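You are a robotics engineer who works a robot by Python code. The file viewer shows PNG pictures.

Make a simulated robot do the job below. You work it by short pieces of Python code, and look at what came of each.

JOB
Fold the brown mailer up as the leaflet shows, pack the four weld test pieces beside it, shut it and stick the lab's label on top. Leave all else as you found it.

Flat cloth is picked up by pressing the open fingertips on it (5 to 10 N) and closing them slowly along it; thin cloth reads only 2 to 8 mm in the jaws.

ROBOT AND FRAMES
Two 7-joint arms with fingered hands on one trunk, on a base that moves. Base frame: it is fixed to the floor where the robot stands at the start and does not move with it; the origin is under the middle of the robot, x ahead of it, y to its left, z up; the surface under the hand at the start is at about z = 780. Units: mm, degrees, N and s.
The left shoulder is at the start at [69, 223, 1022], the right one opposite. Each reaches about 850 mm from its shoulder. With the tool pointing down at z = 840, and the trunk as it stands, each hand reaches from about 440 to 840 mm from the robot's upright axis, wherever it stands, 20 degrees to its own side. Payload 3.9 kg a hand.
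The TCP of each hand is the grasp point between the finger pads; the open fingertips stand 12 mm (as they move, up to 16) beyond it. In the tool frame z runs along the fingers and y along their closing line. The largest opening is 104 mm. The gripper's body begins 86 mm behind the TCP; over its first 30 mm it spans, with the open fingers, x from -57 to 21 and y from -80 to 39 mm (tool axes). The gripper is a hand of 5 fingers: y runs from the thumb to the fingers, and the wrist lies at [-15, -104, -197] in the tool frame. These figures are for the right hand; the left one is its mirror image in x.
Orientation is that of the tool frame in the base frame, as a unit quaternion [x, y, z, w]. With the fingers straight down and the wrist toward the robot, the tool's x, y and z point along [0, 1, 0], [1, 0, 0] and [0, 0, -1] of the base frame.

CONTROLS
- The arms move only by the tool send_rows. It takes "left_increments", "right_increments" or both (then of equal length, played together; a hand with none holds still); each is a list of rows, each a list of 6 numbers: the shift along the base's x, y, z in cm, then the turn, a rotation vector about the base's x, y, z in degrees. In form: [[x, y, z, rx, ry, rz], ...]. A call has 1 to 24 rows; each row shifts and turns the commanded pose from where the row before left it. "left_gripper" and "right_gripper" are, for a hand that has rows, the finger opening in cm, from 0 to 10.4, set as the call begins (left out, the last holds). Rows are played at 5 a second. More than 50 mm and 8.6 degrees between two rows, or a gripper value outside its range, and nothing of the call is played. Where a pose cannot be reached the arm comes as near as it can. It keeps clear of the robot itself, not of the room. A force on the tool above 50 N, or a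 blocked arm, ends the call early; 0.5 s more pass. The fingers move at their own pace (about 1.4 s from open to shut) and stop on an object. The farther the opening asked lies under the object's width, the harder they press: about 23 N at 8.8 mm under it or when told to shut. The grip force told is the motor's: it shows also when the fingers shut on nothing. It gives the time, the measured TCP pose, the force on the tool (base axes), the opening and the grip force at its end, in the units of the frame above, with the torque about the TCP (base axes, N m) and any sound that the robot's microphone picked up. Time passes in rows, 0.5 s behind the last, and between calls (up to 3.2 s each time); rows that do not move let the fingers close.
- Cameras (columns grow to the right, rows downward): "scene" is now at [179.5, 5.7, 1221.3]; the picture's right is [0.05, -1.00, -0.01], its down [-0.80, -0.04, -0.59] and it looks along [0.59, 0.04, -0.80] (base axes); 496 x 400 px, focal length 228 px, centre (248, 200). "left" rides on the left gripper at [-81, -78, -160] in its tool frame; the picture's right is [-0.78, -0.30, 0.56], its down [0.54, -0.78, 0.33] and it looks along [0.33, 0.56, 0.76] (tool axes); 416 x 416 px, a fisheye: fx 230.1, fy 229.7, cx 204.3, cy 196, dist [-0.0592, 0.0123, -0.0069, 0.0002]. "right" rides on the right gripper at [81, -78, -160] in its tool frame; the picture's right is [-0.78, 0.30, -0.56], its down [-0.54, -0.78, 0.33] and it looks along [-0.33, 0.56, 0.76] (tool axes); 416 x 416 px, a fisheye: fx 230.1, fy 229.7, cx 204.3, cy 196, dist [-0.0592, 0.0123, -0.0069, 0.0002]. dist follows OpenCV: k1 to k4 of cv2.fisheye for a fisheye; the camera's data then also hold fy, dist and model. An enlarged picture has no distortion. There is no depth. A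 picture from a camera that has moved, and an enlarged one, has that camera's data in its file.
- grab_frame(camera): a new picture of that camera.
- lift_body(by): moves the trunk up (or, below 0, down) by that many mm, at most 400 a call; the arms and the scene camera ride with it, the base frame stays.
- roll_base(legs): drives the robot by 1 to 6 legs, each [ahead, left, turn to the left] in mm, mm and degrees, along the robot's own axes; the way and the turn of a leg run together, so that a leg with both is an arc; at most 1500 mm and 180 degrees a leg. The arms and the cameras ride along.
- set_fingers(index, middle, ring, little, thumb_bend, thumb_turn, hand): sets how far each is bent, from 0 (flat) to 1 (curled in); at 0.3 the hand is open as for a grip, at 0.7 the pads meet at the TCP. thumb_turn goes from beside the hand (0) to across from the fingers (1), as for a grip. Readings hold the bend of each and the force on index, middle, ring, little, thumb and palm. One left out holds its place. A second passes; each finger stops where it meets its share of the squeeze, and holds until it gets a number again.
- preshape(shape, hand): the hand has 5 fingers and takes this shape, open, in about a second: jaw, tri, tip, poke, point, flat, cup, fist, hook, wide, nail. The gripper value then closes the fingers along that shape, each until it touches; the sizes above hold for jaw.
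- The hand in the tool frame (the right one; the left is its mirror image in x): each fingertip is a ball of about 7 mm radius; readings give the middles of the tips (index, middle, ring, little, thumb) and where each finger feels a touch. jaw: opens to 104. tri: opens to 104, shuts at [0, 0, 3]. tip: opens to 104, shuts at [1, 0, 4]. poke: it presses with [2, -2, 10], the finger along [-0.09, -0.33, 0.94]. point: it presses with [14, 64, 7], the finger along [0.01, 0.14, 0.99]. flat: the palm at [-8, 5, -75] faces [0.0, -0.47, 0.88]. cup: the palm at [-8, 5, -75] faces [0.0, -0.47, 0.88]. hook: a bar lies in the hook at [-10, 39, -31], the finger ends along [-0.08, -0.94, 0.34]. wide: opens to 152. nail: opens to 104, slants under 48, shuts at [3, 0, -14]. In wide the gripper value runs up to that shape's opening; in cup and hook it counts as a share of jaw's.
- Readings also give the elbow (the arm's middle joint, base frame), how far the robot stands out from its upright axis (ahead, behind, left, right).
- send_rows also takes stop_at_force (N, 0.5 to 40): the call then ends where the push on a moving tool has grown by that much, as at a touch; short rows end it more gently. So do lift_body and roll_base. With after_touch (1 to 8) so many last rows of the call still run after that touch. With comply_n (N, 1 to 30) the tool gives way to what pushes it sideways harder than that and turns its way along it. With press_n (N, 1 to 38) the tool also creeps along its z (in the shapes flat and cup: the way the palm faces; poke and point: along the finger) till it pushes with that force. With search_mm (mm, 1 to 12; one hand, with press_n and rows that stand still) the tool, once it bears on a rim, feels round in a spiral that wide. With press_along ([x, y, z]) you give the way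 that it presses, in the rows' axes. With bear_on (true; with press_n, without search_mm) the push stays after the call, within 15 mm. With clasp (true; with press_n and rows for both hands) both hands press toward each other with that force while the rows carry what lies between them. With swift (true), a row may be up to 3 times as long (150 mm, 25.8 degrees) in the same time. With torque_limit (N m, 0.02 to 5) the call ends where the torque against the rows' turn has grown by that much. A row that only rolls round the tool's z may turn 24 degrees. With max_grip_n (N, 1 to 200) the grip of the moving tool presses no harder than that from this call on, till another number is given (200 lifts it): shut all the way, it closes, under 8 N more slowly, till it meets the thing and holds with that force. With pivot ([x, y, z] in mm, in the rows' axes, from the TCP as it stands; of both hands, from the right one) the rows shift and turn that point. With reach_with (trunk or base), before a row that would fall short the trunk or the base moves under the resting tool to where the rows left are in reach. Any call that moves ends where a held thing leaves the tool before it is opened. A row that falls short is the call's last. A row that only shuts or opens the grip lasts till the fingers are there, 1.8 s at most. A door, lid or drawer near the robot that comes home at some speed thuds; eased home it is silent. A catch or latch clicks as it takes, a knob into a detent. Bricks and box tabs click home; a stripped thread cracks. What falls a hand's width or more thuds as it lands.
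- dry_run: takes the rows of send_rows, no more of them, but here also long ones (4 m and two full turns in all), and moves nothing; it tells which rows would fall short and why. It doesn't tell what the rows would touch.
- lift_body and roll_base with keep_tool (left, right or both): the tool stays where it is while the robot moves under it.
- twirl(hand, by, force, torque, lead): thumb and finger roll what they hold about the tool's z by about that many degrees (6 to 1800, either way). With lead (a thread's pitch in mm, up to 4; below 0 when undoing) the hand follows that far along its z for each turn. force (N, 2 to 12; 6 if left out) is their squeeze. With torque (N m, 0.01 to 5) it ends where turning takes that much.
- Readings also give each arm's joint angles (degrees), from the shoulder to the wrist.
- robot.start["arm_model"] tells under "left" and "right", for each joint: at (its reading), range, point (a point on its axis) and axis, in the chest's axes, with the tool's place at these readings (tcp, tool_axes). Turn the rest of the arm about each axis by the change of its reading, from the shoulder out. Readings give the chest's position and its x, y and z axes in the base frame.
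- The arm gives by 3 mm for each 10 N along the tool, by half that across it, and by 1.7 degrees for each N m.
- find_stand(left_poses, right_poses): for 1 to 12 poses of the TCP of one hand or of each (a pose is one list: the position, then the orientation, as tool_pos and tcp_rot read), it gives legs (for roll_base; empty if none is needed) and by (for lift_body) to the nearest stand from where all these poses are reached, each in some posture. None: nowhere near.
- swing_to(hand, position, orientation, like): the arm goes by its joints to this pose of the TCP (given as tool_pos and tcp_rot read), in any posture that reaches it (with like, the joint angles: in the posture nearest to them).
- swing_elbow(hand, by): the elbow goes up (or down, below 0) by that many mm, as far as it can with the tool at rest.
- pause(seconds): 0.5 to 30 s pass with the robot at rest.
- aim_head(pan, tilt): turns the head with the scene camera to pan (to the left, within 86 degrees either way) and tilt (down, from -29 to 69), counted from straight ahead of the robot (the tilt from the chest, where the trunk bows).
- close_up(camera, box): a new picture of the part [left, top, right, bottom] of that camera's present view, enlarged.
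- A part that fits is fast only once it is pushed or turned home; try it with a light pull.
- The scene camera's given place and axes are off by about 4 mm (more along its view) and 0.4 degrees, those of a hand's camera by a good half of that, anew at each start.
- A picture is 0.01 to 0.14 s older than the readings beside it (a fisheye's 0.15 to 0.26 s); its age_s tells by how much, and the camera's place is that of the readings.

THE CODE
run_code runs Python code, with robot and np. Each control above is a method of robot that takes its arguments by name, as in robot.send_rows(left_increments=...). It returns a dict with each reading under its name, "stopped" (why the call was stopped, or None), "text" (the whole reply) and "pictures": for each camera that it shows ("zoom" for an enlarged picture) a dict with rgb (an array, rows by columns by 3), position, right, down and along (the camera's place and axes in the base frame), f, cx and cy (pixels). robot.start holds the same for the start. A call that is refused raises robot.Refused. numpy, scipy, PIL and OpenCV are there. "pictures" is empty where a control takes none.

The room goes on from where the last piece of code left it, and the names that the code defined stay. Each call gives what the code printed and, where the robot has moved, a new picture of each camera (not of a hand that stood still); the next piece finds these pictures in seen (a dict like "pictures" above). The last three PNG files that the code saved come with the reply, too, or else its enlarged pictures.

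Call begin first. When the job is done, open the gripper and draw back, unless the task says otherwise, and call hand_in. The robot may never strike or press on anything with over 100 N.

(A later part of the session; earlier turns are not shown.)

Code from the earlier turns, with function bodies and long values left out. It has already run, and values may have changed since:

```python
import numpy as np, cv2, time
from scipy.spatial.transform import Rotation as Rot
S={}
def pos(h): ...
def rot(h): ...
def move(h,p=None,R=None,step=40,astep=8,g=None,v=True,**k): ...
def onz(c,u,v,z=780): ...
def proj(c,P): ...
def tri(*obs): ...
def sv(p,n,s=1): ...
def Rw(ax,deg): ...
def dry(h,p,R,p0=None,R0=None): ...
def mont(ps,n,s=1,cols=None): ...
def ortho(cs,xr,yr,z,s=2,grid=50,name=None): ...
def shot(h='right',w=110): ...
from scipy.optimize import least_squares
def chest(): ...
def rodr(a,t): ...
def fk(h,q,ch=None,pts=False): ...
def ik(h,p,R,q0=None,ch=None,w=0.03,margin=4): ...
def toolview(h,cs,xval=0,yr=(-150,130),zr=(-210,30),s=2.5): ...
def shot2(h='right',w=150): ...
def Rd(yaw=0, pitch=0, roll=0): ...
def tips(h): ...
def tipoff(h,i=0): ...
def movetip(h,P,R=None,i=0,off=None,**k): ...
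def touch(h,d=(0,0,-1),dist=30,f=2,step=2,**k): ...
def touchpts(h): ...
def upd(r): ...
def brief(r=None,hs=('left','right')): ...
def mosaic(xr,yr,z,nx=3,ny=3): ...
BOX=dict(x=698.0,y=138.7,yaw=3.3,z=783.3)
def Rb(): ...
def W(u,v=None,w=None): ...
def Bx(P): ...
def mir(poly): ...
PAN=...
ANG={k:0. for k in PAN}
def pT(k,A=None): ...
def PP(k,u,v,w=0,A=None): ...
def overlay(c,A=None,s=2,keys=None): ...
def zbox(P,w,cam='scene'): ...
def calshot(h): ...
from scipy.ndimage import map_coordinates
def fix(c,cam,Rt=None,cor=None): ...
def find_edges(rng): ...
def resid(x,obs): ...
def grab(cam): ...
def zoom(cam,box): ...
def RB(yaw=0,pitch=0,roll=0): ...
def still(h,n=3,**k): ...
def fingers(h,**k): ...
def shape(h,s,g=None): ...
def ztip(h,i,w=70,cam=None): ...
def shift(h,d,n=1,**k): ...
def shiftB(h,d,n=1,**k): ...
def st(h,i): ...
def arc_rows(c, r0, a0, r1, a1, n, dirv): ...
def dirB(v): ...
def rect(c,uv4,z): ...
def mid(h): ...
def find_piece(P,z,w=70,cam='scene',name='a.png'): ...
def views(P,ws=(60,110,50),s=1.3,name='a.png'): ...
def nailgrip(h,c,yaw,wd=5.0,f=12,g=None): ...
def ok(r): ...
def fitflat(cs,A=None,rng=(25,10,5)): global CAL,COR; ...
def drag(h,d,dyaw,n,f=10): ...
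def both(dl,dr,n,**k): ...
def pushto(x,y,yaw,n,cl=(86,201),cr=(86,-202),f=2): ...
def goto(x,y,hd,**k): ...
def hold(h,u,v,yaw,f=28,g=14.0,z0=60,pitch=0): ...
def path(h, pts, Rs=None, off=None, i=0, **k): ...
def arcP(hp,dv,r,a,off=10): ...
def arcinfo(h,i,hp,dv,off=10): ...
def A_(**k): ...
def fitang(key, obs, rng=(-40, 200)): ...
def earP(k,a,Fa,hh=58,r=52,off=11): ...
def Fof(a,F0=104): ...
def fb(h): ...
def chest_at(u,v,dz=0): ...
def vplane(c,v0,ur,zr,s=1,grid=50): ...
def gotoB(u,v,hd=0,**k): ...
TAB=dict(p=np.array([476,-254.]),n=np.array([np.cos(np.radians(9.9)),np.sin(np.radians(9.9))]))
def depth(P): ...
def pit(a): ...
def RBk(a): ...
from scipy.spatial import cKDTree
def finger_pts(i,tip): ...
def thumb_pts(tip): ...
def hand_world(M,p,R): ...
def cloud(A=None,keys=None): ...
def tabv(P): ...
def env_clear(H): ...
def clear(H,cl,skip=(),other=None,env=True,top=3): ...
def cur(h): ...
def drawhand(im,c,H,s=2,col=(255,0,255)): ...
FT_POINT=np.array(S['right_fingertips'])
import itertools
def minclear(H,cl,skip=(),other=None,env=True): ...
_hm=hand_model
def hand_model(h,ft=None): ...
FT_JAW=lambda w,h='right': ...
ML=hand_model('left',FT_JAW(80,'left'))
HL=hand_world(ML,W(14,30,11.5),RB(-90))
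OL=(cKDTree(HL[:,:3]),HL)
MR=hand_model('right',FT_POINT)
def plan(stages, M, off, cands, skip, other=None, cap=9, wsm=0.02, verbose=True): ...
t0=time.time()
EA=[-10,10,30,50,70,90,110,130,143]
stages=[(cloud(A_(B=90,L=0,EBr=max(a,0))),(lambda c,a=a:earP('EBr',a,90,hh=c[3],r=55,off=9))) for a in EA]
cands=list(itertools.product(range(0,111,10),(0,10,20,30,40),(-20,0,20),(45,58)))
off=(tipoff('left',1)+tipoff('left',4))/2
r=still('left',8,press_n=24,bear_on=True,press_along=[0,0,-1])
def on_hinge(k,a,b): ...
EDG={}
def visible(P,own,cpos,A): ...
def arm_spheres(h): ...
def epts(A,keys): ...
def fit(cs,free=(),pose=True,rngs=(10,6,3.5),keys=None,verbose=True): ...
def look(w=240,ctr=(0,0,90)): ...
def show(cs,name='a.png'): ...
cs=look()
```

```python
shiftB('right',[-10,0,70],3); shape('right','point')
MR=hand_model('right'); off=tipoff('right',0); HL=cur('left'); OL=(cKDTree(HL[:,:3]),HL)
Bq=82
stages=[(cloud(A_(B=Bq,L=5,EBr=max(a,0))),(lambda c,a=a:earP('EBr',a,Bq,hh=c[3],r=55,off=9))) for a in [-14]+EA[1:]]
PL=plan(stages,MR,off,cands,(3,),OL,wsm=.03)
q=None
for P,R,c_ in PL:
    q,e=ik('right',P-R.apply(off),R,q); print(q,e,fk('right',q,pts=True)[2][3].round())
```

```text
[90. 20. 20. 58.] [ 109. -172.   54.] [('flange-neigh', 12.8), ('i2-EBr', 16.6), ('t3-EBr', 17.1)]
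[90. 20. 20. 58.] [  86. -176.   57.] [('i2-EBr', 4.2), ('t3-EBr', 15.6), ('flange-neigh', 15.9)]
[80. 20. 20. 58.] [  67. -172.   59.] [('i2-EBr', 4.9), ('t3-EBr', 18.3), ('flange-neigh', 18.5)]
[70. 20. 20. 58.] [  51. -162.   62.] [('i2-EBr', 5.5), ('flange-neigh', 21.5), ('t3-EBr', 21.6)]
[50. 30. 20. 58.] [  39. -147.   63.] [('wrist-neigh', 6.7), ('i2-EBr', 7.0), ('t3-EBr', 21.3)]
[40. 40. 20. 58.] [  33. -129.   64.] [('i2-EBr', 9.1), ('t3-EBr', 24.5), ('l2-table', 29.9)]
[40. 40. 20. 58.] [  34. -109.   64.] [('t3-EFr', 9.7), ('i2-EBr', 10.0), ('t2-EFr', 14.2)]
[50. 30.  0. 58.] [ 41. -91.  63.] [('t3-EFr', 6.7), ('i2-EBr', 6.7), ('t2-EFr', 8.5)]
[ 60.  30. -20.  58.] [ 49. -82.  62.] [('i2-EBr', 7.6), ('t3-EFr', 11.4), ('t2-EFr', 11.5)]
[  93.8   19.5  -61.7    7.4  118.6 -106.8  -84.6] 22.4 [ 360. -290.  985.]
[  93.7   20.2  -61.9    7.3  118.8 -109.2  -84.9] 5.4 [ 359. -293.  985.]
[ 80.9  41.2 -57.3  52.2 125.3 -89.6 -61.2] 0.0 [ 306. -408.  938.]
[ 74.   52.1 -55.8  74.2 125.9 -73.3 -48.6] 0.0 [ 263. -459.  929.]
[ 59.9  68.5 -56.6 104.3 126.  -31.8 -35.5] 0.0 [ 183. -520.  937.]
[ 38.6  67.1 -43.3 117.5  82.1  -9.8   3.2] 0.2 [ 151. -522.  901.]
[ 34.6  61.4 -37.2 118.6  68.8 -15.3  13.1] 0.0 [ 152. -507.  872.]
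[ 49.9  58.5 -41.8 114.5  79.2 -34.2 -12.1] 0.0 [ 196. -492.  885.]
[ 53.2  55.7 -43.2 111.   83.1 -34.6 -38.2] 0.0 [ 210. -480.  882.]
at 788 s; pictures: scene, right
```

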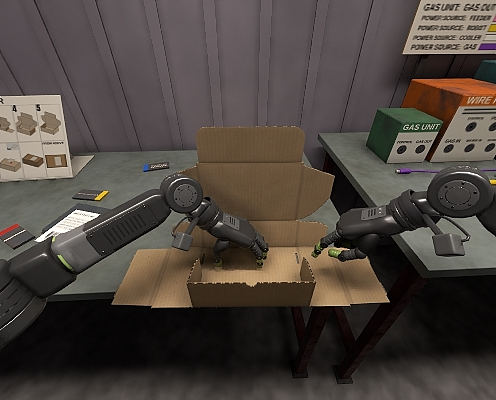

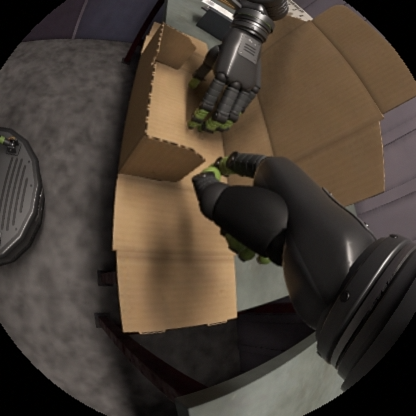

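```python
c=grab('scene'); cr=grab('right'); P,e=tri((c,424,270),(cr,176,400)); print(P,e,depth(P),tabv(P)); P=onz(c,424,270,860); print(P,depth(P),tabv(P)); P=onz(c,317.5,134,860); print(P,depth(P),tabv(P))
def env_clear(H):
    d=(H[:,:2]-TAB['p'])@TAB['n']; t=tabv(H)
    def boxd(lo,hi):
        Q=np.c_[d,t,H[:,2]]; return np.linalg.norm(np.maximum(0,np.maximum(np.array(lo)-Q,Q-np.array(hi))),axis=1)-H[:,3]
    return {'table':boxd([0,0,745],[720,1600,780.5]),'neigh':boxd([-75,-1500,820],[720,-50,875]),'disp':boxd([40,630,780],[225,810,885])}
cands=list(itertools.product(range(0,91,10),(-10,0,10,20,30),(-30,-15,0,15,30),(48,60)))
PL=plan(stages,MR,off,cands,(3,),OL,wsm=.03)
def armcheck(h,PL,off,ch=None,q=None):
    for P,R,c_ in PL:
        q,e=ik(h,P-R.apply(off),R,q,ch); J=fk(h,q,ch,pts=True)[2]
        H=np.array([[*(a+(b-a)*t),r_,90] for a,b,r_ in((J[1],J[3],55),(J[3],J[5],45)) for t in np.linspace(0,1,14)])
        print(q.round(),e,J[3].round(),{k:int(v.min()) for k,v in env_clear(H).items()})
armcheck('right',PL,off,chest_at(-480,10))
```

```text
[ 430.3 -295.4  882.1] [1.8, 1.8] -52.13736095684071 -32.9263662200386
[ 449.20204959 -311.65118445  860.        ] -36.310827142382365 -52.18537195944753
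[1159.97634991 -192.80871018  860.        ] 684.3120445729845 -57.315328168498326
[ 50. -10.  30.  60.] [ 109. -172.   55.] [('t3-EBr', 18.1), ('i2-EBr', 19.0), ('palm-neigh', 44.1)]
[ 50. -10.  30.  60.] [  86. -176.   59.] [('i2-EBr', 6.4), ('t3-EBr', 18.9), ('palm-neigh', 44.8)]
[50.  0. 30. 60.] [  68. -172.   61.] [('i2-EBr', 6.3), ('t3-EBr', 18.3), ('palm-neigh', 33.6)]
[50. 10. 30. 60.] [  51. -162.   64.] [('i2-EBr', 6.8), ('t3-EBr', 19.8), ('palm-neigh', 21.8)]
[40. 20. 30. 60.] [  39. -147.   65.] [('i2-EBr', 7.9), ('wrist-neigh', 13.0), ('t3-EBr', 20.7)]
[30. 30. 30. 60.] [  33. -129.   66.] [('i2-EBr', 9.3), ('wrist-neigh', 15.1), ('t3-EBr', 22.7)]
[30. 30. 30. 60.] [  34. -109.   66.] [('t2-EFr', 8.9), ('t3-EFr', 9.0), ('i2-EBr', 9.8)]
[30. 20. 30. 60.] [ 41. -91.  65.] [('t2-EFr', 6.0), ('t3-EFr', 6.5), ('i2-EBr', 6.9)]
[30. 20. 30. 60.] [ 49. -82.  64.] [('i2-EBr', 5.5), ('t2-EFr', 7.6), ('t3-EFr', 9.2)]
[ 93.  43. -73.  61. 118. -88. -25.] 0.0 [ 346. -410.  988.] {'table': 201, 'neigh': 75, 'disp': 649}
[ 92.  48. -73.  69. 118. -86. -22.] 0.0 [ 330. -432.  987.] {'table': 207, 'neigh': 78, 'disp': 649}
[ 86.  58. -70.  83. 122. -73. -21.] 0.0 [ 289. -474.  975.] {'table': 195, 'neigh': 68, 'disp': 649}
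[ 79.  66. -68.  95. 126. -58. -22.] 0.0 [ 250. -503.  969.] {'table': 173, 'neigh': 53, 'disp': 649}
[ 73.  76. -72. 114. 119. -30. -10.] 0.0 [ 199. -531.  979.] {'table': 144, 'neigh': 25, 'disp': 649}
[ 27.  69. -29. 129.  56. -23.  43.] 0.1 [ 158. -525.  901.] {'table': 137, 'neigh': 26, 'disp': 623}
[ 28.  64. -29. 130.  51. -28.  45.] 0.0 [ 166. -511.  877.] {'table': 136, 'neigh': 36, 'disp': 604}
[ 41.  60. -34. 126.  67. -42.  36.] 0.0 [ 205. -495.  877.] {'table': 143, 'neigh': 38, 'disp': 591}
[ 43.  57. -35. 125.  65. -44.  37.] 0.0 [ 215. -485.  868.] {'table': 138, 'neigh': 35, 'disp': 580}
at 788 s; pictures: none, as the robot has not moved
```

```python
ORI=[(50,-10,30),(50,-10,30),(48,-3,30),(44,5,30),(35,14,30),(28,20,28),(25,22,25),(25,20,25),(28,20,28)]
PL=[(earP('EBr',a,Bq,hh=60,r=55,off=9),RB(*o),o) for a,o in zip([-14]+EA[1:],ORI)]
for (cl,_),(P,R,o) in zip(stages,PL): print(o,clear(hand_world(MR,P-R.apply(off),R),cl,(3,),HL,top=4))
gotoB(-490,10,0,keep_tool='left')
armcheck('right',PL,off)
pre=[W(40,-215,85),W(80,-222,70),W(112,-215,58),PL[0][0]]
cl=cloud()
for P in pre: print(clear(hand_world(MR,P-PL[0][1].apply(off),PL[0][1]),cl,(),HL))
```

```text
(50, -10, 30) [('t3-EBr', 18.1), ('i2-EBr', 19.0), ('palm-neigh', 44.1), ('i2-table', 62.5)]
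(50, -10, 30) [('i2-EBr', 6.4), ('t3-EBr', 18.9), ('palm-neigh', 44.8), ('i2-table', 65.7)]
(48, -3, 30) [('i2-EBr', 6.4), ('t3-EBr', 18.9), ('palm-neigh', 38.4), ('l1-table', 65.6)]
(44, 5, 30) [('i2-EBr', 6.7), ('t3-EBr', 19.6), ('palm-neigh', 32.4), ('l1-table', 61.7)]
(35, 14, 30) [('i2-EBr', 7.5), ('t3-EBr', 20.4), ('flange-neigh', 29.7), ('l1-table', 55.6)]
(28, 20, 28) [('i2-EBr', 8.2), ('t3-EBr', 23.2), ('wrist-neigh', 31.0), ('l2-table', 52.2)]
(25, 22, 25) [('i2-EBr', 8.2), ('t2-EFr', 8.3), ('t3-EFr', 8.8), ('l2-table', 52.4)]
(25, 20, 25) [('t2-EFr', 3.5), ('t3-EFr', 4.4), ('i2-EBr', 7.1), ('t1-EFr', 12.9)]
(28, 20, 28) [('i2-EBr', 5.8), ('t2-EFr', 6.6), ('t3-EFr', 9.3), ('t1-EFr', 9.6)]
base [-35.6, -24.1, 7.4]
[ 94.  42. -73.  57. 117. -89. -27.] 0.0 [ 342. -400.  989.] {'table': 200, 'neigh': 76, 'disp': 654}
[ 93.  46. -73.  66. 118. -87. -24.] 0.0 [ 327. -424.  988.] {'table': 205, 'neigh': 78, 'disp': 654}
[ 88.  56. -70.  80. 120. -76. -19.] 0.0 [ 290. -465.  978.] {'table': 200, 'neigh': 72, 'disp': 654}
[ 82.  65. -70.  96. 120. -59. -13.] 0.0 [ 247. -500.  975.] {'table': 181, 'neigh': 64, 'disp': 654}
[ 78.  74. -72. 114. 109. -35.   3.] 0.0 [ 201. -527.  982.] {'table': 157, 'neigh': 44, 'disp': 654}
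[ 68.  76. -67. 126.  69. -26.  42.] 0.1 [ 188. -531.  971.] {'table': 156, 'neigh': 42, 'disp': 622}
[ 61.  71. -61. 131.  46. -33.  62.] 0.0 [ 200. -521.  948.] {'table': 161, 'neigh': 62, 'disp': 592}
[ 64.  67. -62. 129.  48. -37.  60.] 0.0 [ 220. -508.  939.] {'table': 158, 'neigh': 64, 'disp': 574}
[ 66.  65. -64. 125.  56. -33.  53.] 0.0 [ 228. -503.  938.] {'table': 145, 'neigh': 50, 'disp': 573}
[('l2-neigh', 19.5), ('i3-table', 80.8), ('i3-o_m1', 168.3)]
[('l2-neigh', 5.0), ('i3-EBr', 22.2), ('i3-table', 65.8)]
[('l3-neigh', 8.7), ('i3-EBr', 20.7), ('i3-table', 53.8)]
[('i3-EBr', 10.1), ('i2-EBr', 16.2), ('t3-EBr', 17.5)]
at 790 s; pictures: scene, right
```

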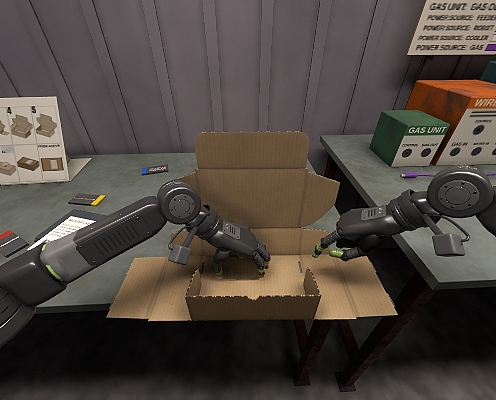

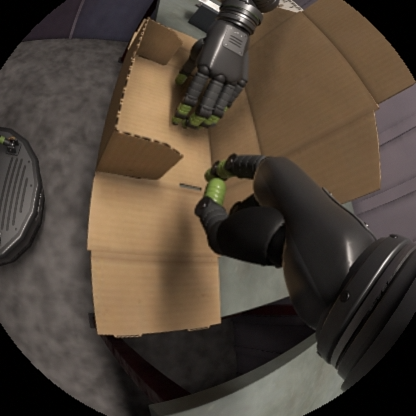

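```python
pre=[W(30,-195,95),W(70,-200,92),W(108,-200,88),W(112,-190,62),PL[0][0]]
for P in pre: print(clear(hand_world(MR,P-PL[0][1].apply(off),PL[0][1]),cl,(),HL))
ok(movetip('right',pre[0],PL[0][1],step=15,astep=5))
def dense(h,PLs,n=3,**k):
    P0=tips(h)[k.get('i',0)] if 'off' not in k else pos(h)+rot(h).apply(k['off']); R0=rot(h); pts=[];Rs=[]
    for P,R,*_ in PLs:
        rv=(R*R0.inv()).as_rotvec()
        for t in np.linspace(0,1,n+1)[1:]: pts.append(P0+(P-P0)*t); Rs.append(Rot.from_rotvec(rv*t)*R0)
        P0,R0=P,R
    return path(h,pts,Rs,**k)
ok(dense('right',[(P,PL[0][1]) for P in pre[1:]],3)); fb('right')
for j in(1,2,3,4):
    ok(dense('right',PL[j:j+1],4)); fb('right')
ANG.update(EBr=70); cs=look(); fit(cs,['B','L','EBr']); show(cs)
```

```text
[('l2-neigh', 42.0), ('i3-table', 90.8), ('i3-o_m1', 151.0)]
[('l2-neigh', 34.7), ('i3-table', 87.8), ('i3-o_r1', 157.9)]
[('i3-EBr', 22.8), ('l2-neigh', 31.0), ('i3-table', 83.8)]
[('i3-EBr', 12.1), ('i2-EBr', 22.3), ('l3-neigh', 33.9)]
[('i3-EBr', 10.1), ('i2-EBr', 16.2), ('t3-EBr', 17.5)]
right pos [ 492.5 -217.7  882. ] tip [ 511.1 -156.1  879.3] F [-0.9, 0.2, 0.7] gap 0.2 ff [0.0, 0.0, 0.0, 0.0, 0.0, 0.1] J [95, 58, -72, 82, 122, -87, -17] touch None
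tip [ 108.3 -173.    55.5] F [ 0.1 -0.1  0.2] ff [0.0, 0.1, 0.1, 0.0, 0.1, 0.1]
tip [  86.8 -175.7   58.2] F [ 0.5 -0.5 -0.2] ff [0.3, 0.0, 0.0, 0.0, 0.0, 0.0]
tip [  68.7 -171.8   60.4] F [ 0.3 -1.4  0.2] ff [1.4, 0.1, 0.1, 0.1, 0.0, 0.0]
tip [  49.5 -164.4   67.4] F [ 0.5 -1.8 -0.2] ff [1.1, 0.0, 0.0, 0.0, 0.1, 0.0]
tip [  39.4 -147.8   63.9] F [ 0.9 -1.3  0. ] ff [1.1, 0.0, 0.0, 0.1, 0.1, 0.1]
n 454 med 0.55 {'x': 457.0, 'y': 32.3, 'yaw': 7.3, 'z': 783.3} {'B': 88.6, 'L': 6.6, 'EBr': 67.9}
at 802 s; pictures: scene, right, a.png
```

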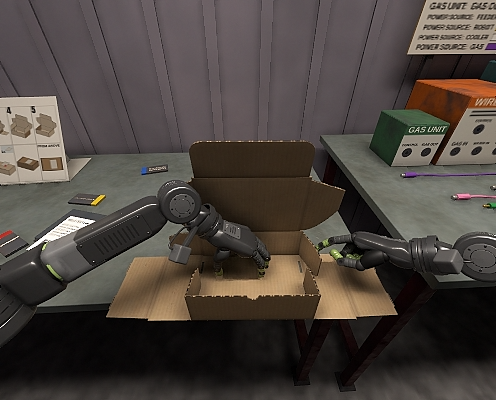

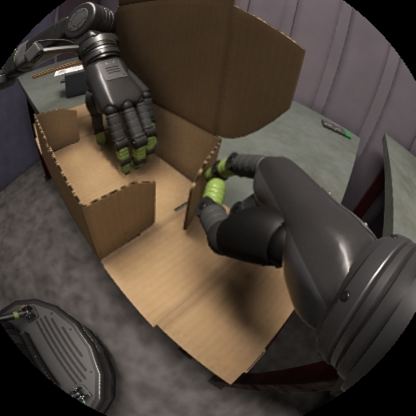

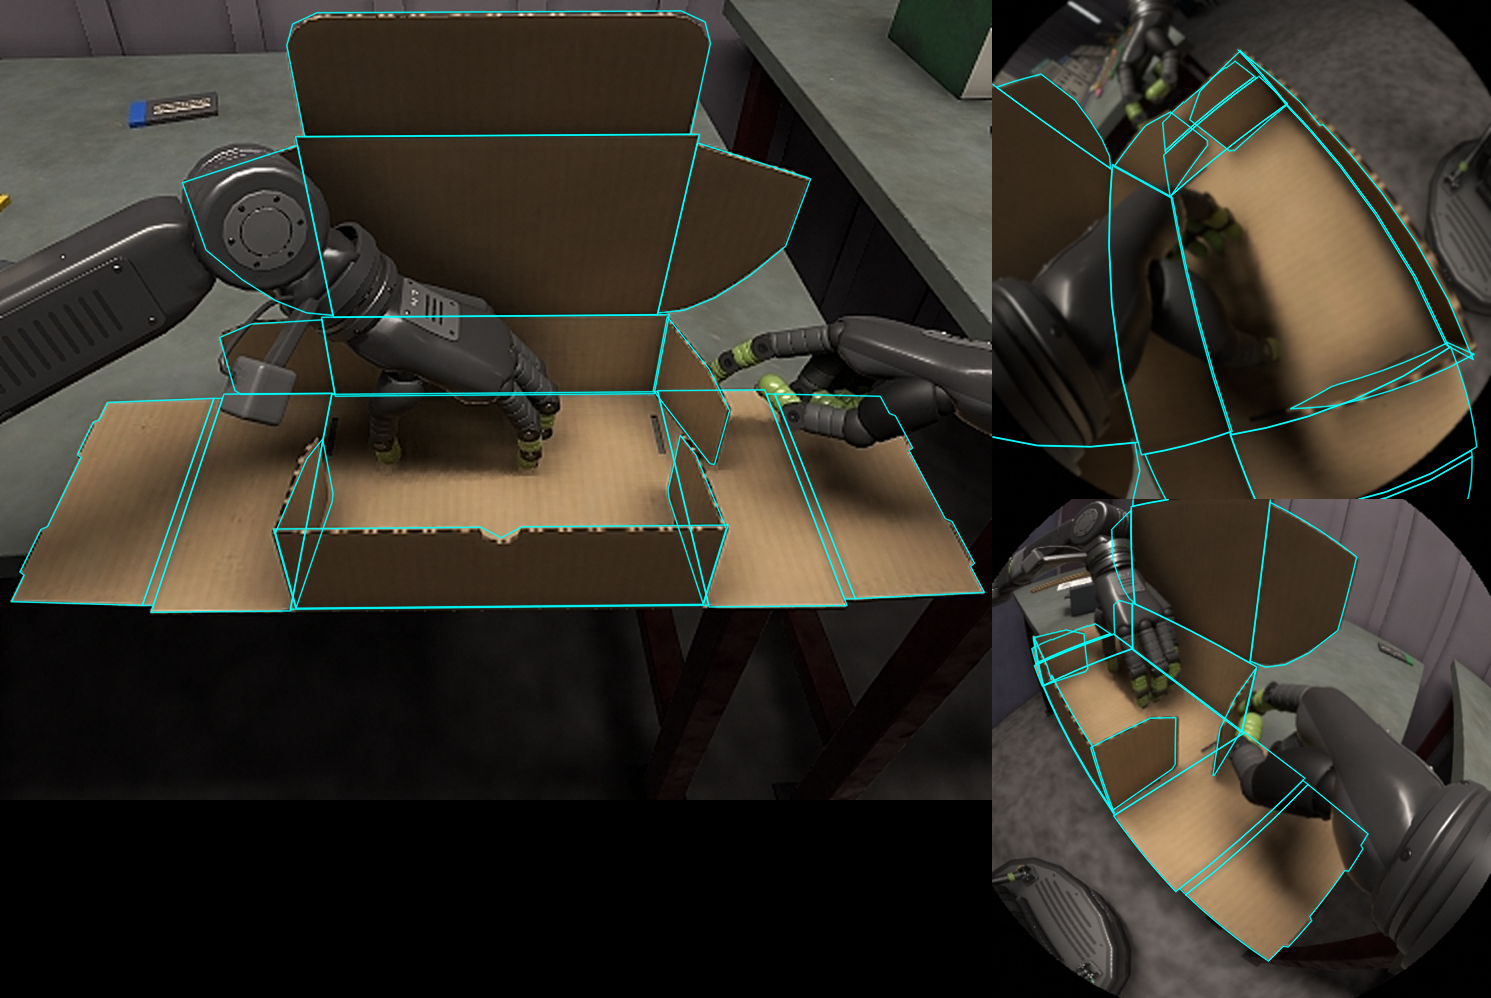

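```python
EA2=[90,110,130,147]; PL2=[(earP('EBr',a,88,hh=60,r=53,off=9),RB(*o),o) for a,o in zip(EA2,ORI[5:])]
for j in range(4):
    ok(dense('right',PL2[j:j+1],4)); fb('right')
ANG.update(EBr=143); cs=look(); fit(cs,['B','L','EBr','EFr']); show(cs,'b.png')
ok(dense('right',PL2[::-1][1:]+[(W(30,-160,75),PL2[0][1])],3))
ANG.update(EBr=100); cs=look(); fit(cs,['B','L','EBr','EFr']); show(cs)
```

```text
tip [  28.3 -127.3   59.9] F [-0.3 -1.  -0.9] ff [0.9, 0.0, 0.0, 0.0, 0.0, 0.0]
tip [  30.8 -108.8   59.6] F [ 0.5 -1.3 -1. ] ff [0.9, 0.0, 0.0, 0.0, 0.0, 0.1]
tip [ 34.2 -94.3  62.2] F [-0.3 -0.8  0.2] ff [1.0, 0.0, 0.0, 0.1, 0.2, 0.0]
tip [ 46.7 -81.2  59.4] F [-0.8 -2.2  1.4] ff [2.5, 0.1, 0.0, 0.0, 0.2, 0.0]
n 358 med 0.53 {'x': 457.2, 'y': 33.6, 'yaw': 7.3, 'z': 783.3} {'B': 95.5, 'L': -10.1, 'EBr': 144.1, 'EFr': 99.0}
n 470 med 0.7 {'x': 456.8, 'y': 32.5, 'yaw': 7.3, 'z': 783.3} {'B': 82.3, 'L': 1.3, 'EBr': 97.9, 'EFr': 99.4}
at 810 s; pictures: scene, right, b.png, a.png
```

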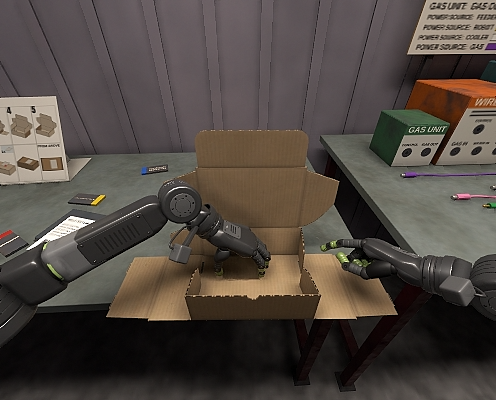

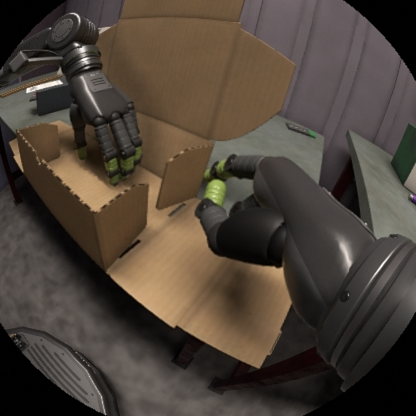

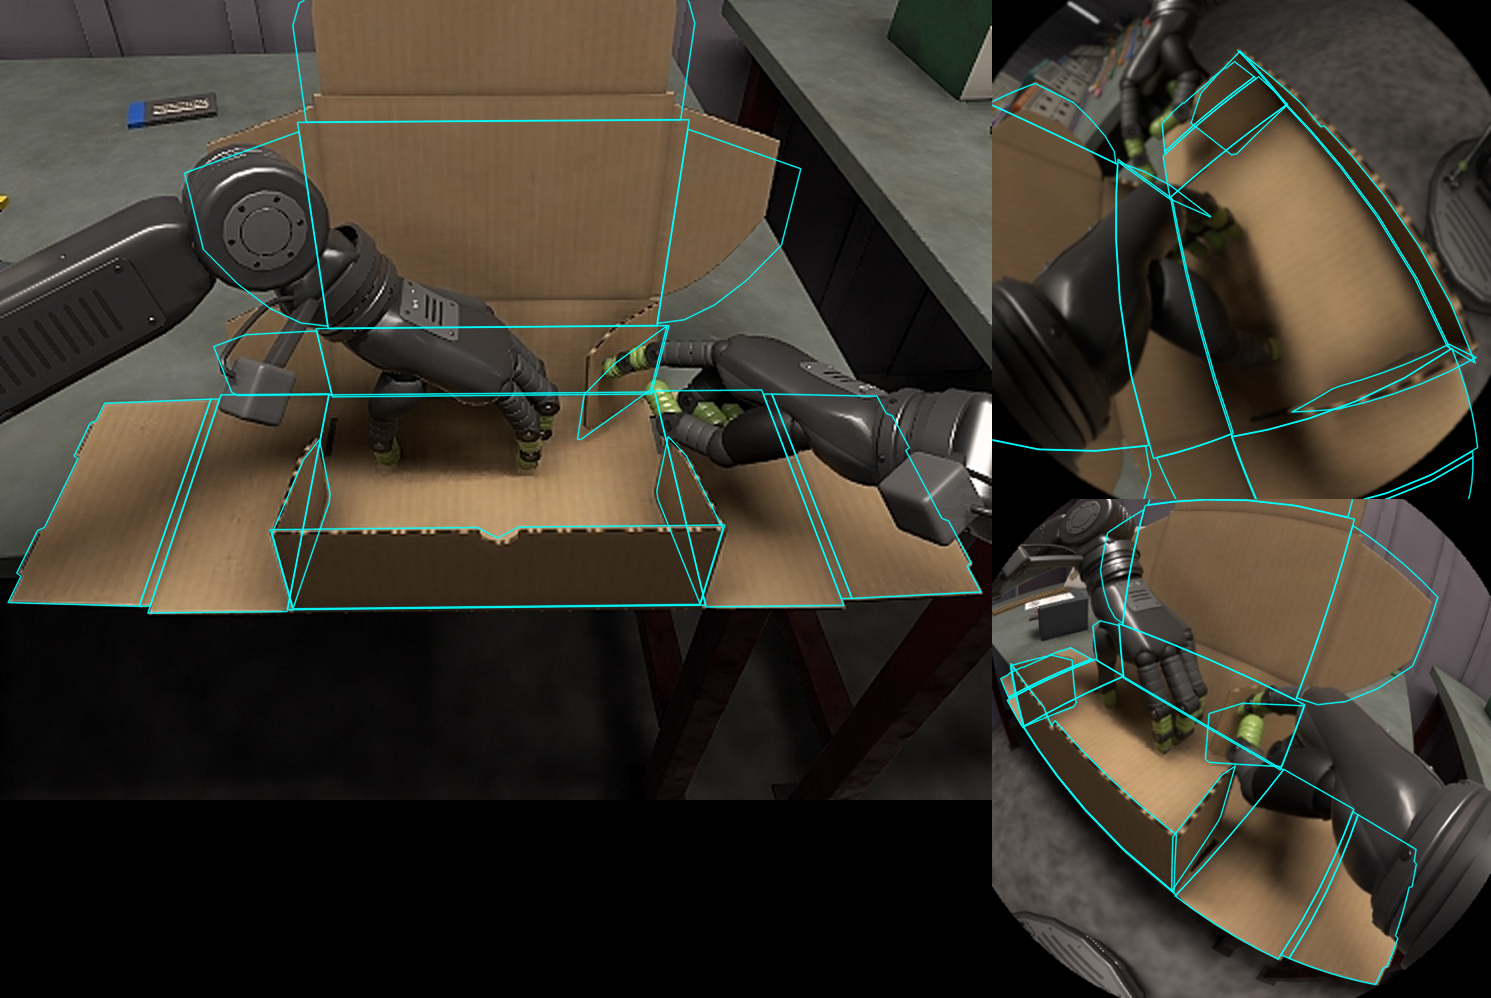

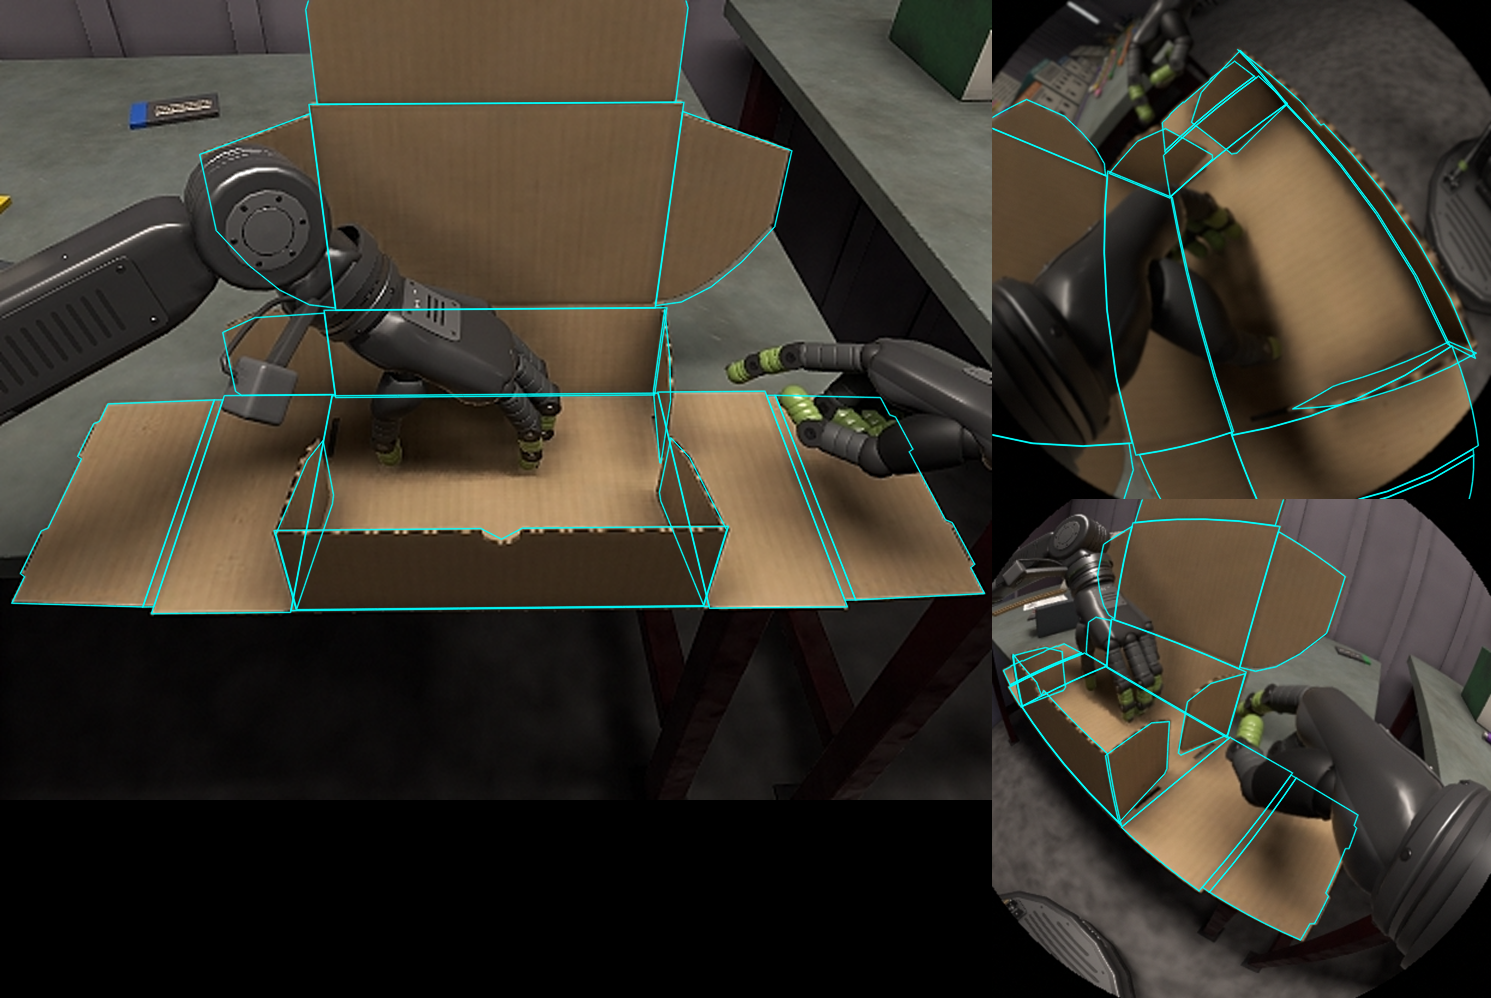

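```python
shiftB('right',[-20,-10,70],3); move('right',W(-50,-230,200),RB(75),v=False); shape('right','jaw',8.0)
shift('left',[0,0,10],2); shiftB('left',[-45,0,20],4); shiftB('left',[0,0,100],4); shiftB('left',[-10,190,30],6)
shape('left','point')
ANG.update(B=92,L=6); cs=look(); fit(cs,['B','L','EBr','EFr','EFl','F']); show(cs)
```

```text
n 594 med 0.54 {'x': 456.2, 'y': 32.4, 'yaw': 7.2, 'z': 783.3} {'B': 81.6, 'L': 9.4, 'EBr': 97.8, 'EFr': 96.8, 'EFl': 96.8, 'F': 91.5}
at 824 s; pictures: scene, right, left, a.png
```

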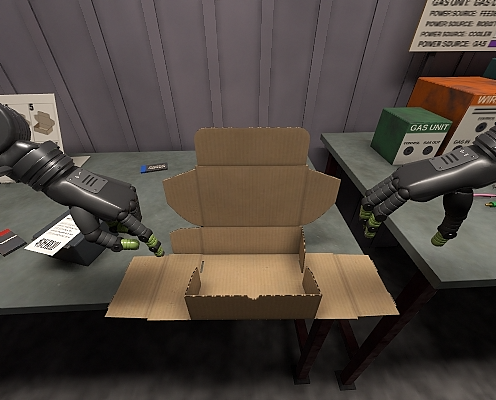

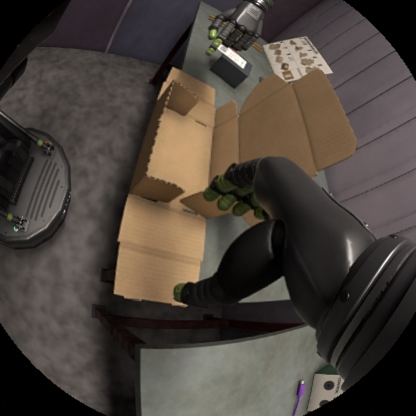

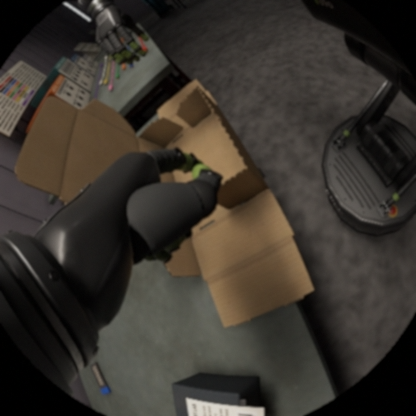

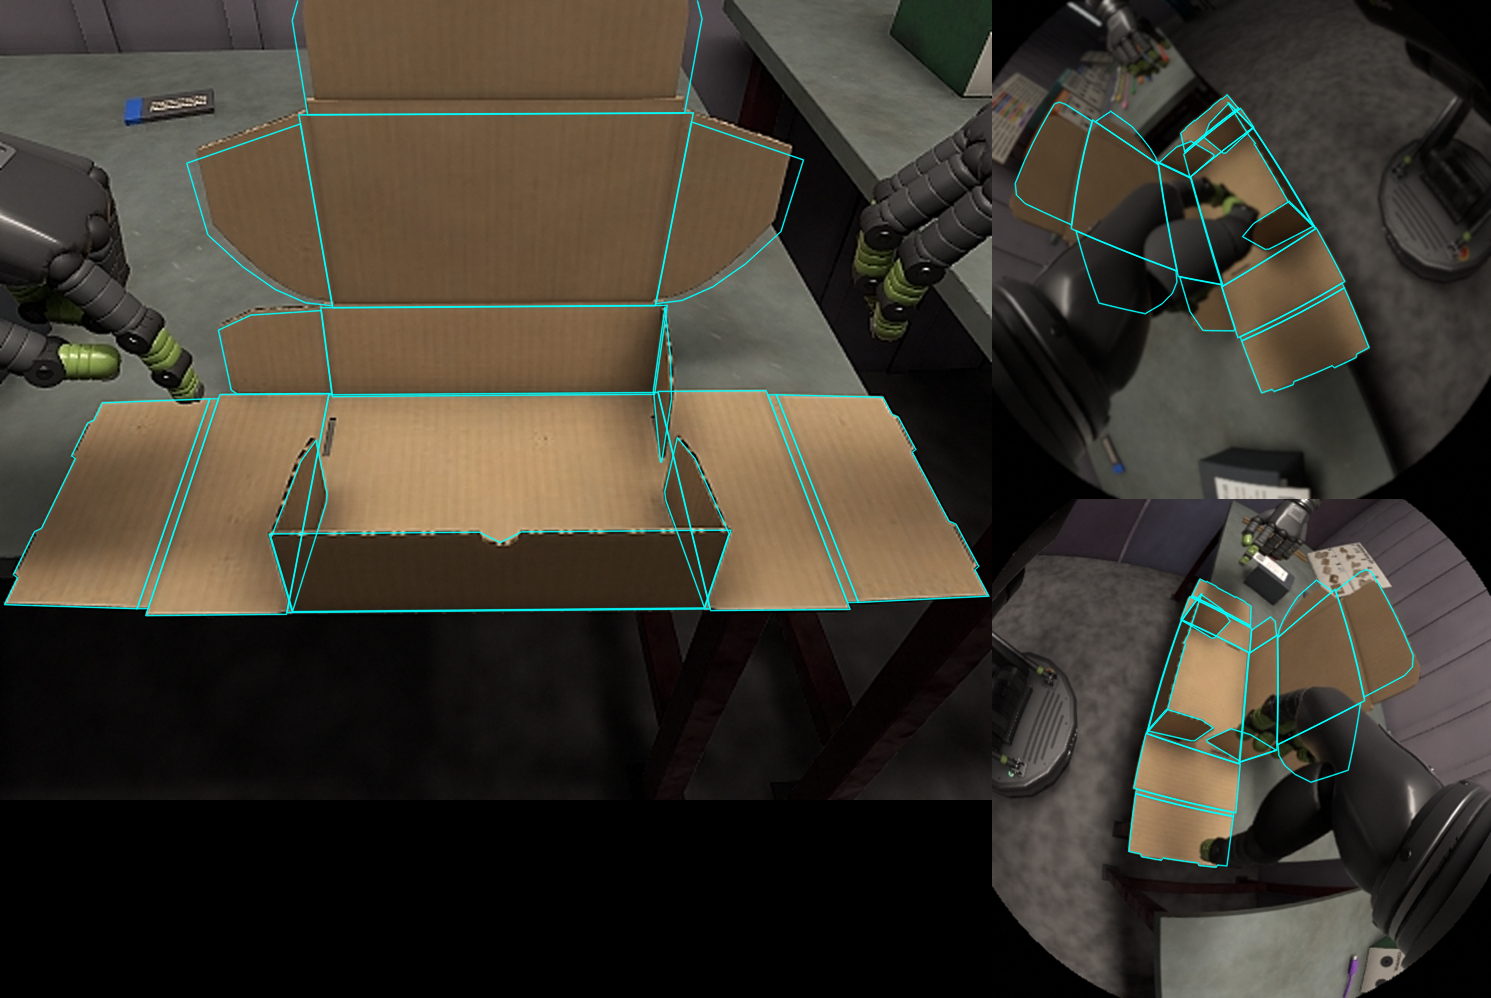

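```python
ANG.update(B=80,L=3); fit(cs,['B','L'],rngs=(6,3.5))
off=(tipoff('right',1)+tipoff('right',4))/2
ok(movetip('right',W(-10,-30,170),RB(88),off=off,v=False))
hold('right',5,-30,88,f=24,z0=150)
ML=hand_model('left'); offL=tipoff('left',0); HR=cur('right')
def mirO(o): return (-o[0],o[1],-o[2])
EA3=[-14,10,30,50,70,90,110,130,147]; BQ=[80,84,88,90,90,88,86,82,78]
PL=[(earP('EBl',a,b,hh=56,r=54,off=9),RB(*mirO(o)),o) for a,b,o in zip(EA3,BQ,ORI)]
for a,b,(P,R,o) in zip(EA3,BQ,PL): print(o,clear(hand_world(ML,P-R.apply(offL),R),cloud(A_(B=b,EBl=max(a,0))),(3,),HR,top=4))
armcheck('left',PL,offL)
```

```text
n 682 med 0.51 {'x': 456.2, 'y': 32.3, 'yaw': 7.3, 'z': 783.3} {'B': 78.9, 'L': 6.1}
right pos [460.8   7.1 794.6] tip [450.7  53.2 790.8] F [-1.5, -1.9, 24.3] gap 78.9 ff [0.0, 13.0, 0.0, 0.0, 11.6, 0.0] J [90, 36, -78, 100, 98, -62, -30] touch [None, array([464.3,  55. , 783.6]), None, None, array([462.1, -47.3, 784.6])]
(50, -10, 30) [('t3-EBl', 13.5), ('i2-EBl', 18.7), ('t2-EBl', 24.7), ('palm-disp', 45.3)]
(50, -10, 30) [('i2-EBl', 7.1), ('t3-EBl', 15.3), ('i1-EBl', 23.1), ('palm-disp', 45.0)]
(48, -3, 30) [('i2-EBl', 7.8), ('t3-EBl', 16.8), ('i1-EBl', 24.6), ('palm-disp', 33.4)]
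(44, 5, 30) [('i2-EBl', 8.1), ('t3-EBl', 19.2), ('flange-disp', 20.6), ('l1-table', 53.8)]
(35, 14, 30) [('i2-EBl', 8.4), ('t3-EBl', 20.8), ('flange-disp', 35.1), ('l1-table', 45.5)]
(28, 20, 28) [('i2-EBl', 8.4), ('t3-EBl', 24.1), ('l1-table', 43.5), ('flange-disp', 79.0)]
(25, 22, 25) [('i2-EBl', 8.0), ('t3-EFl', 8.5), ('t2-EFl', 9.9), ('l1-table', 46.4)]
(25, 20, 25) [('t2-EFl', -2.9), ('t3-EFl', -2.4), ('i2-EBl', 7.2), ('t1-EFl', 12.5)]
(28, 20, 28) [('t2-EFl', 3.9), ('t3-EFl', 5.0), ('i2-EBl', 5.8), ('t1-EFl', 9.2)]
[ 90.  39. -65.  59. 111. -90. -23.] 0.0 [242. 434. 969.] {'table': 158, 'neigh': 623, 'disp': 60}
[ 88.  44. -64.  68. 112. -88. -19.] 0.0 [219. 455. 966.] {'table': 160, 'neigh': 623, 'disp': 65}
[ 81.  54. -61.  84. 114. -77. -14.] 0.0 [171. 487. 953.] {'table': 155, 'neigh': 623, 'disp': 60}
[ 74.  63. -60.  99. 114. -60.  -8.] 0.0 [120. 511. 950.] {'table': 149, 'neigh': 623, 'disp': 51}
[ 67.  72. -62. 117. 100. -36.  11.] 0.0 [ 70. 527. 958.] {'table': 132, 'neigh': 623, 'disp': 58}
[ 55.  71. -53. 128.  61. -31.  46.] 0.0 [ 59. 524. 935.] {'table': 136, 'neigh': 609, 'disp': 95}
[ 51.  65. -49. 132.  43. -40.  59.] 0.0 [ 74. 511. 906.] {'table': 142, 'neigh': 577, 'disp': 118}
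[ 55.  60. -51. 130.  46. -45.  57.] 0.0 [100. 501. 897.] {'table': 143, 'neigh': 560, 'disp': 116}
[ 58.  58. -52. 124.  54. -41.  51.] 0.0 [115. 495. 895.] {'table': 129, 'neigh': 560, 'disp': 94}
at 833 s; pictures: scene, right, left
```

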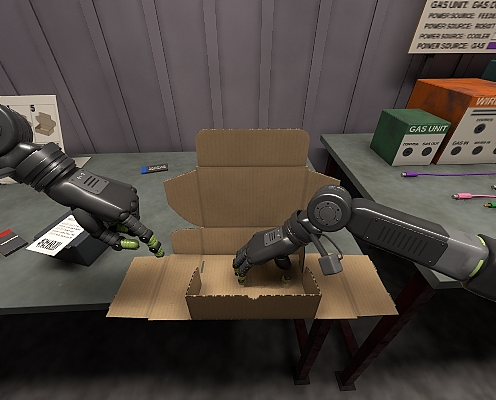

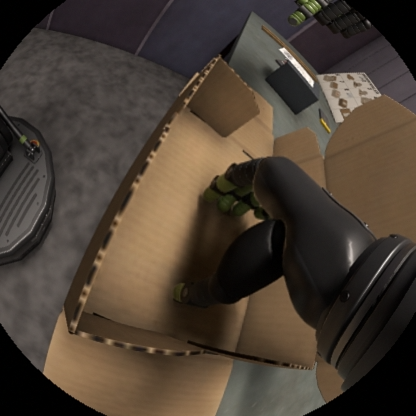

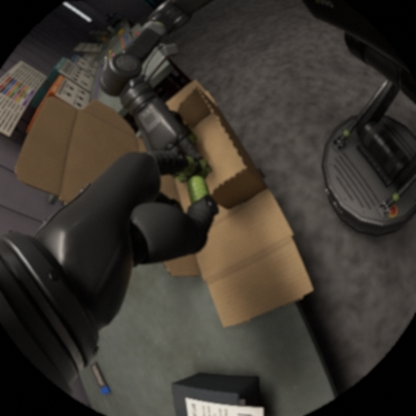

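```python
pre=[W(30,195,100),W(70,200,92),W(110,200,88),W(114,190,58),PL[0][0]]
cl=cloud()
for P in pre: print(clear(hand_world(ML,P-PL[0][1].apply(offL),PL[0][1]),cl,(),HR))
ok(movetip('left',pre[0],PL[0][1],step=15,astep=5))
ok(dense('left',[(P,PL[0][1]) for P in pre[1:]],3)); fb('left')
for j in range(1,9):
    ok(dense('left',PL[j:j+1],4)); fb('left')
ANG.update(EBl=143,B=76); cs=look(); fit(cs,['B','L','EBl']); show(cs,'b.png')
ok(dense('left',PL[5:8][::-1]+[(W(30,160,75),PL[5][1])],3))
ANG.update(EBl=100,B=80); cs=look(); fit(cs,['B','L','EBl','EFl']); show(cs)
```

```text
[('l2-disp', 49.7), ('i3-table', 95.8), ('i3-o_r1', 154.5)]
[('l2-disp', 43.5), ('i3-table', 87.8), ('i3-o_r1', 161.6)]
[('i3-EBl', 23.5), ('l2-disp', 44.0), ('i3-table', 83.8)]
[('i3-EBl', 13.6), ('i2-EBl', 22.4), ('palm-disp', 39.8)]
[('i3-EBl', 11.1), ('t3-EBl', 13.1), ('i2-EBl', 17.3)]
left pos [428.4 285.2 886.2] tip [462.3 229.5 883.8] F [0.1, 0.0, 0.2] gap 95.8 ff [0.0, 0.0, 0.0, 0.1, 0.1, 0.0] J [89, 54, -61, 83, 116, -90, -11] touch None
tip [110.7 170.3  49.8] F [ 0.3  0.6 -0.7] ff [0.0, 0.1, 0.0, 0.0, 0.0, 0.0]
tip [ 83.1 174.9  56.2] F [ 0.3  0.7 -0.2] ff [0.3, 0.0, 0.0, 0.1, 0.1, 0.1]
tip [ 60.6 172.3  56.6] F [ 1.   0.3 -0.5] ff [1.0, 0.0, 0.0, 0.0, 0.0, 0.0]
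tip [ 43.2 163.8  53.1] F [1.  0.3 0. ] ff [1.0, 0.0, 0.0, 0.0, 0.1, 0.0]
tip [ 32.2 147.8  54.1] F [-0.   1.2 -0.5] ff [1.2, 0.1, 0.0, 0.1, 0.0, 0.1]
tip [ 28.4 127.   59. ] F [ 0.   0.8 -0.2] ff [0.9, 0.0, 0.0, 0.0, 0.1, 0.1]
tip [ 29.1 109.1  56.6] F [ 0.3 -0.1  0.5] ff [0.7, 0.0, 0.1, 0.0, 0.0, 0.0]
tip [42.  91.5 59.5] F [-1.1  1.4  0.3] ff [1.0, 0.1, 0.0, 0.0, 0.0, 0.0]
tip [55.9 81.7 64.3] F [-2.2  3.6  0.8] ff [3.2, 0.0, 0.0, 0.1, 0.0, 0.0]
n 459 med 0.6 {'x': 456.9, 'y': 32.1, 'yaw': 7.2, 'z': 783.3} {'B': 73.2, 'L': 3.7, 'EBl': 141.6}
n 507 med 0.56 {'x': 456.8, 'y': 33.4, 'yaw': 7.2, 'z': 783.3} {'B': 79.2, 'L': 5.8, 'EBl': 97.2, 'EFl': 97.7}
at 852 s; pictures: scene, left, b.png, a.png
```

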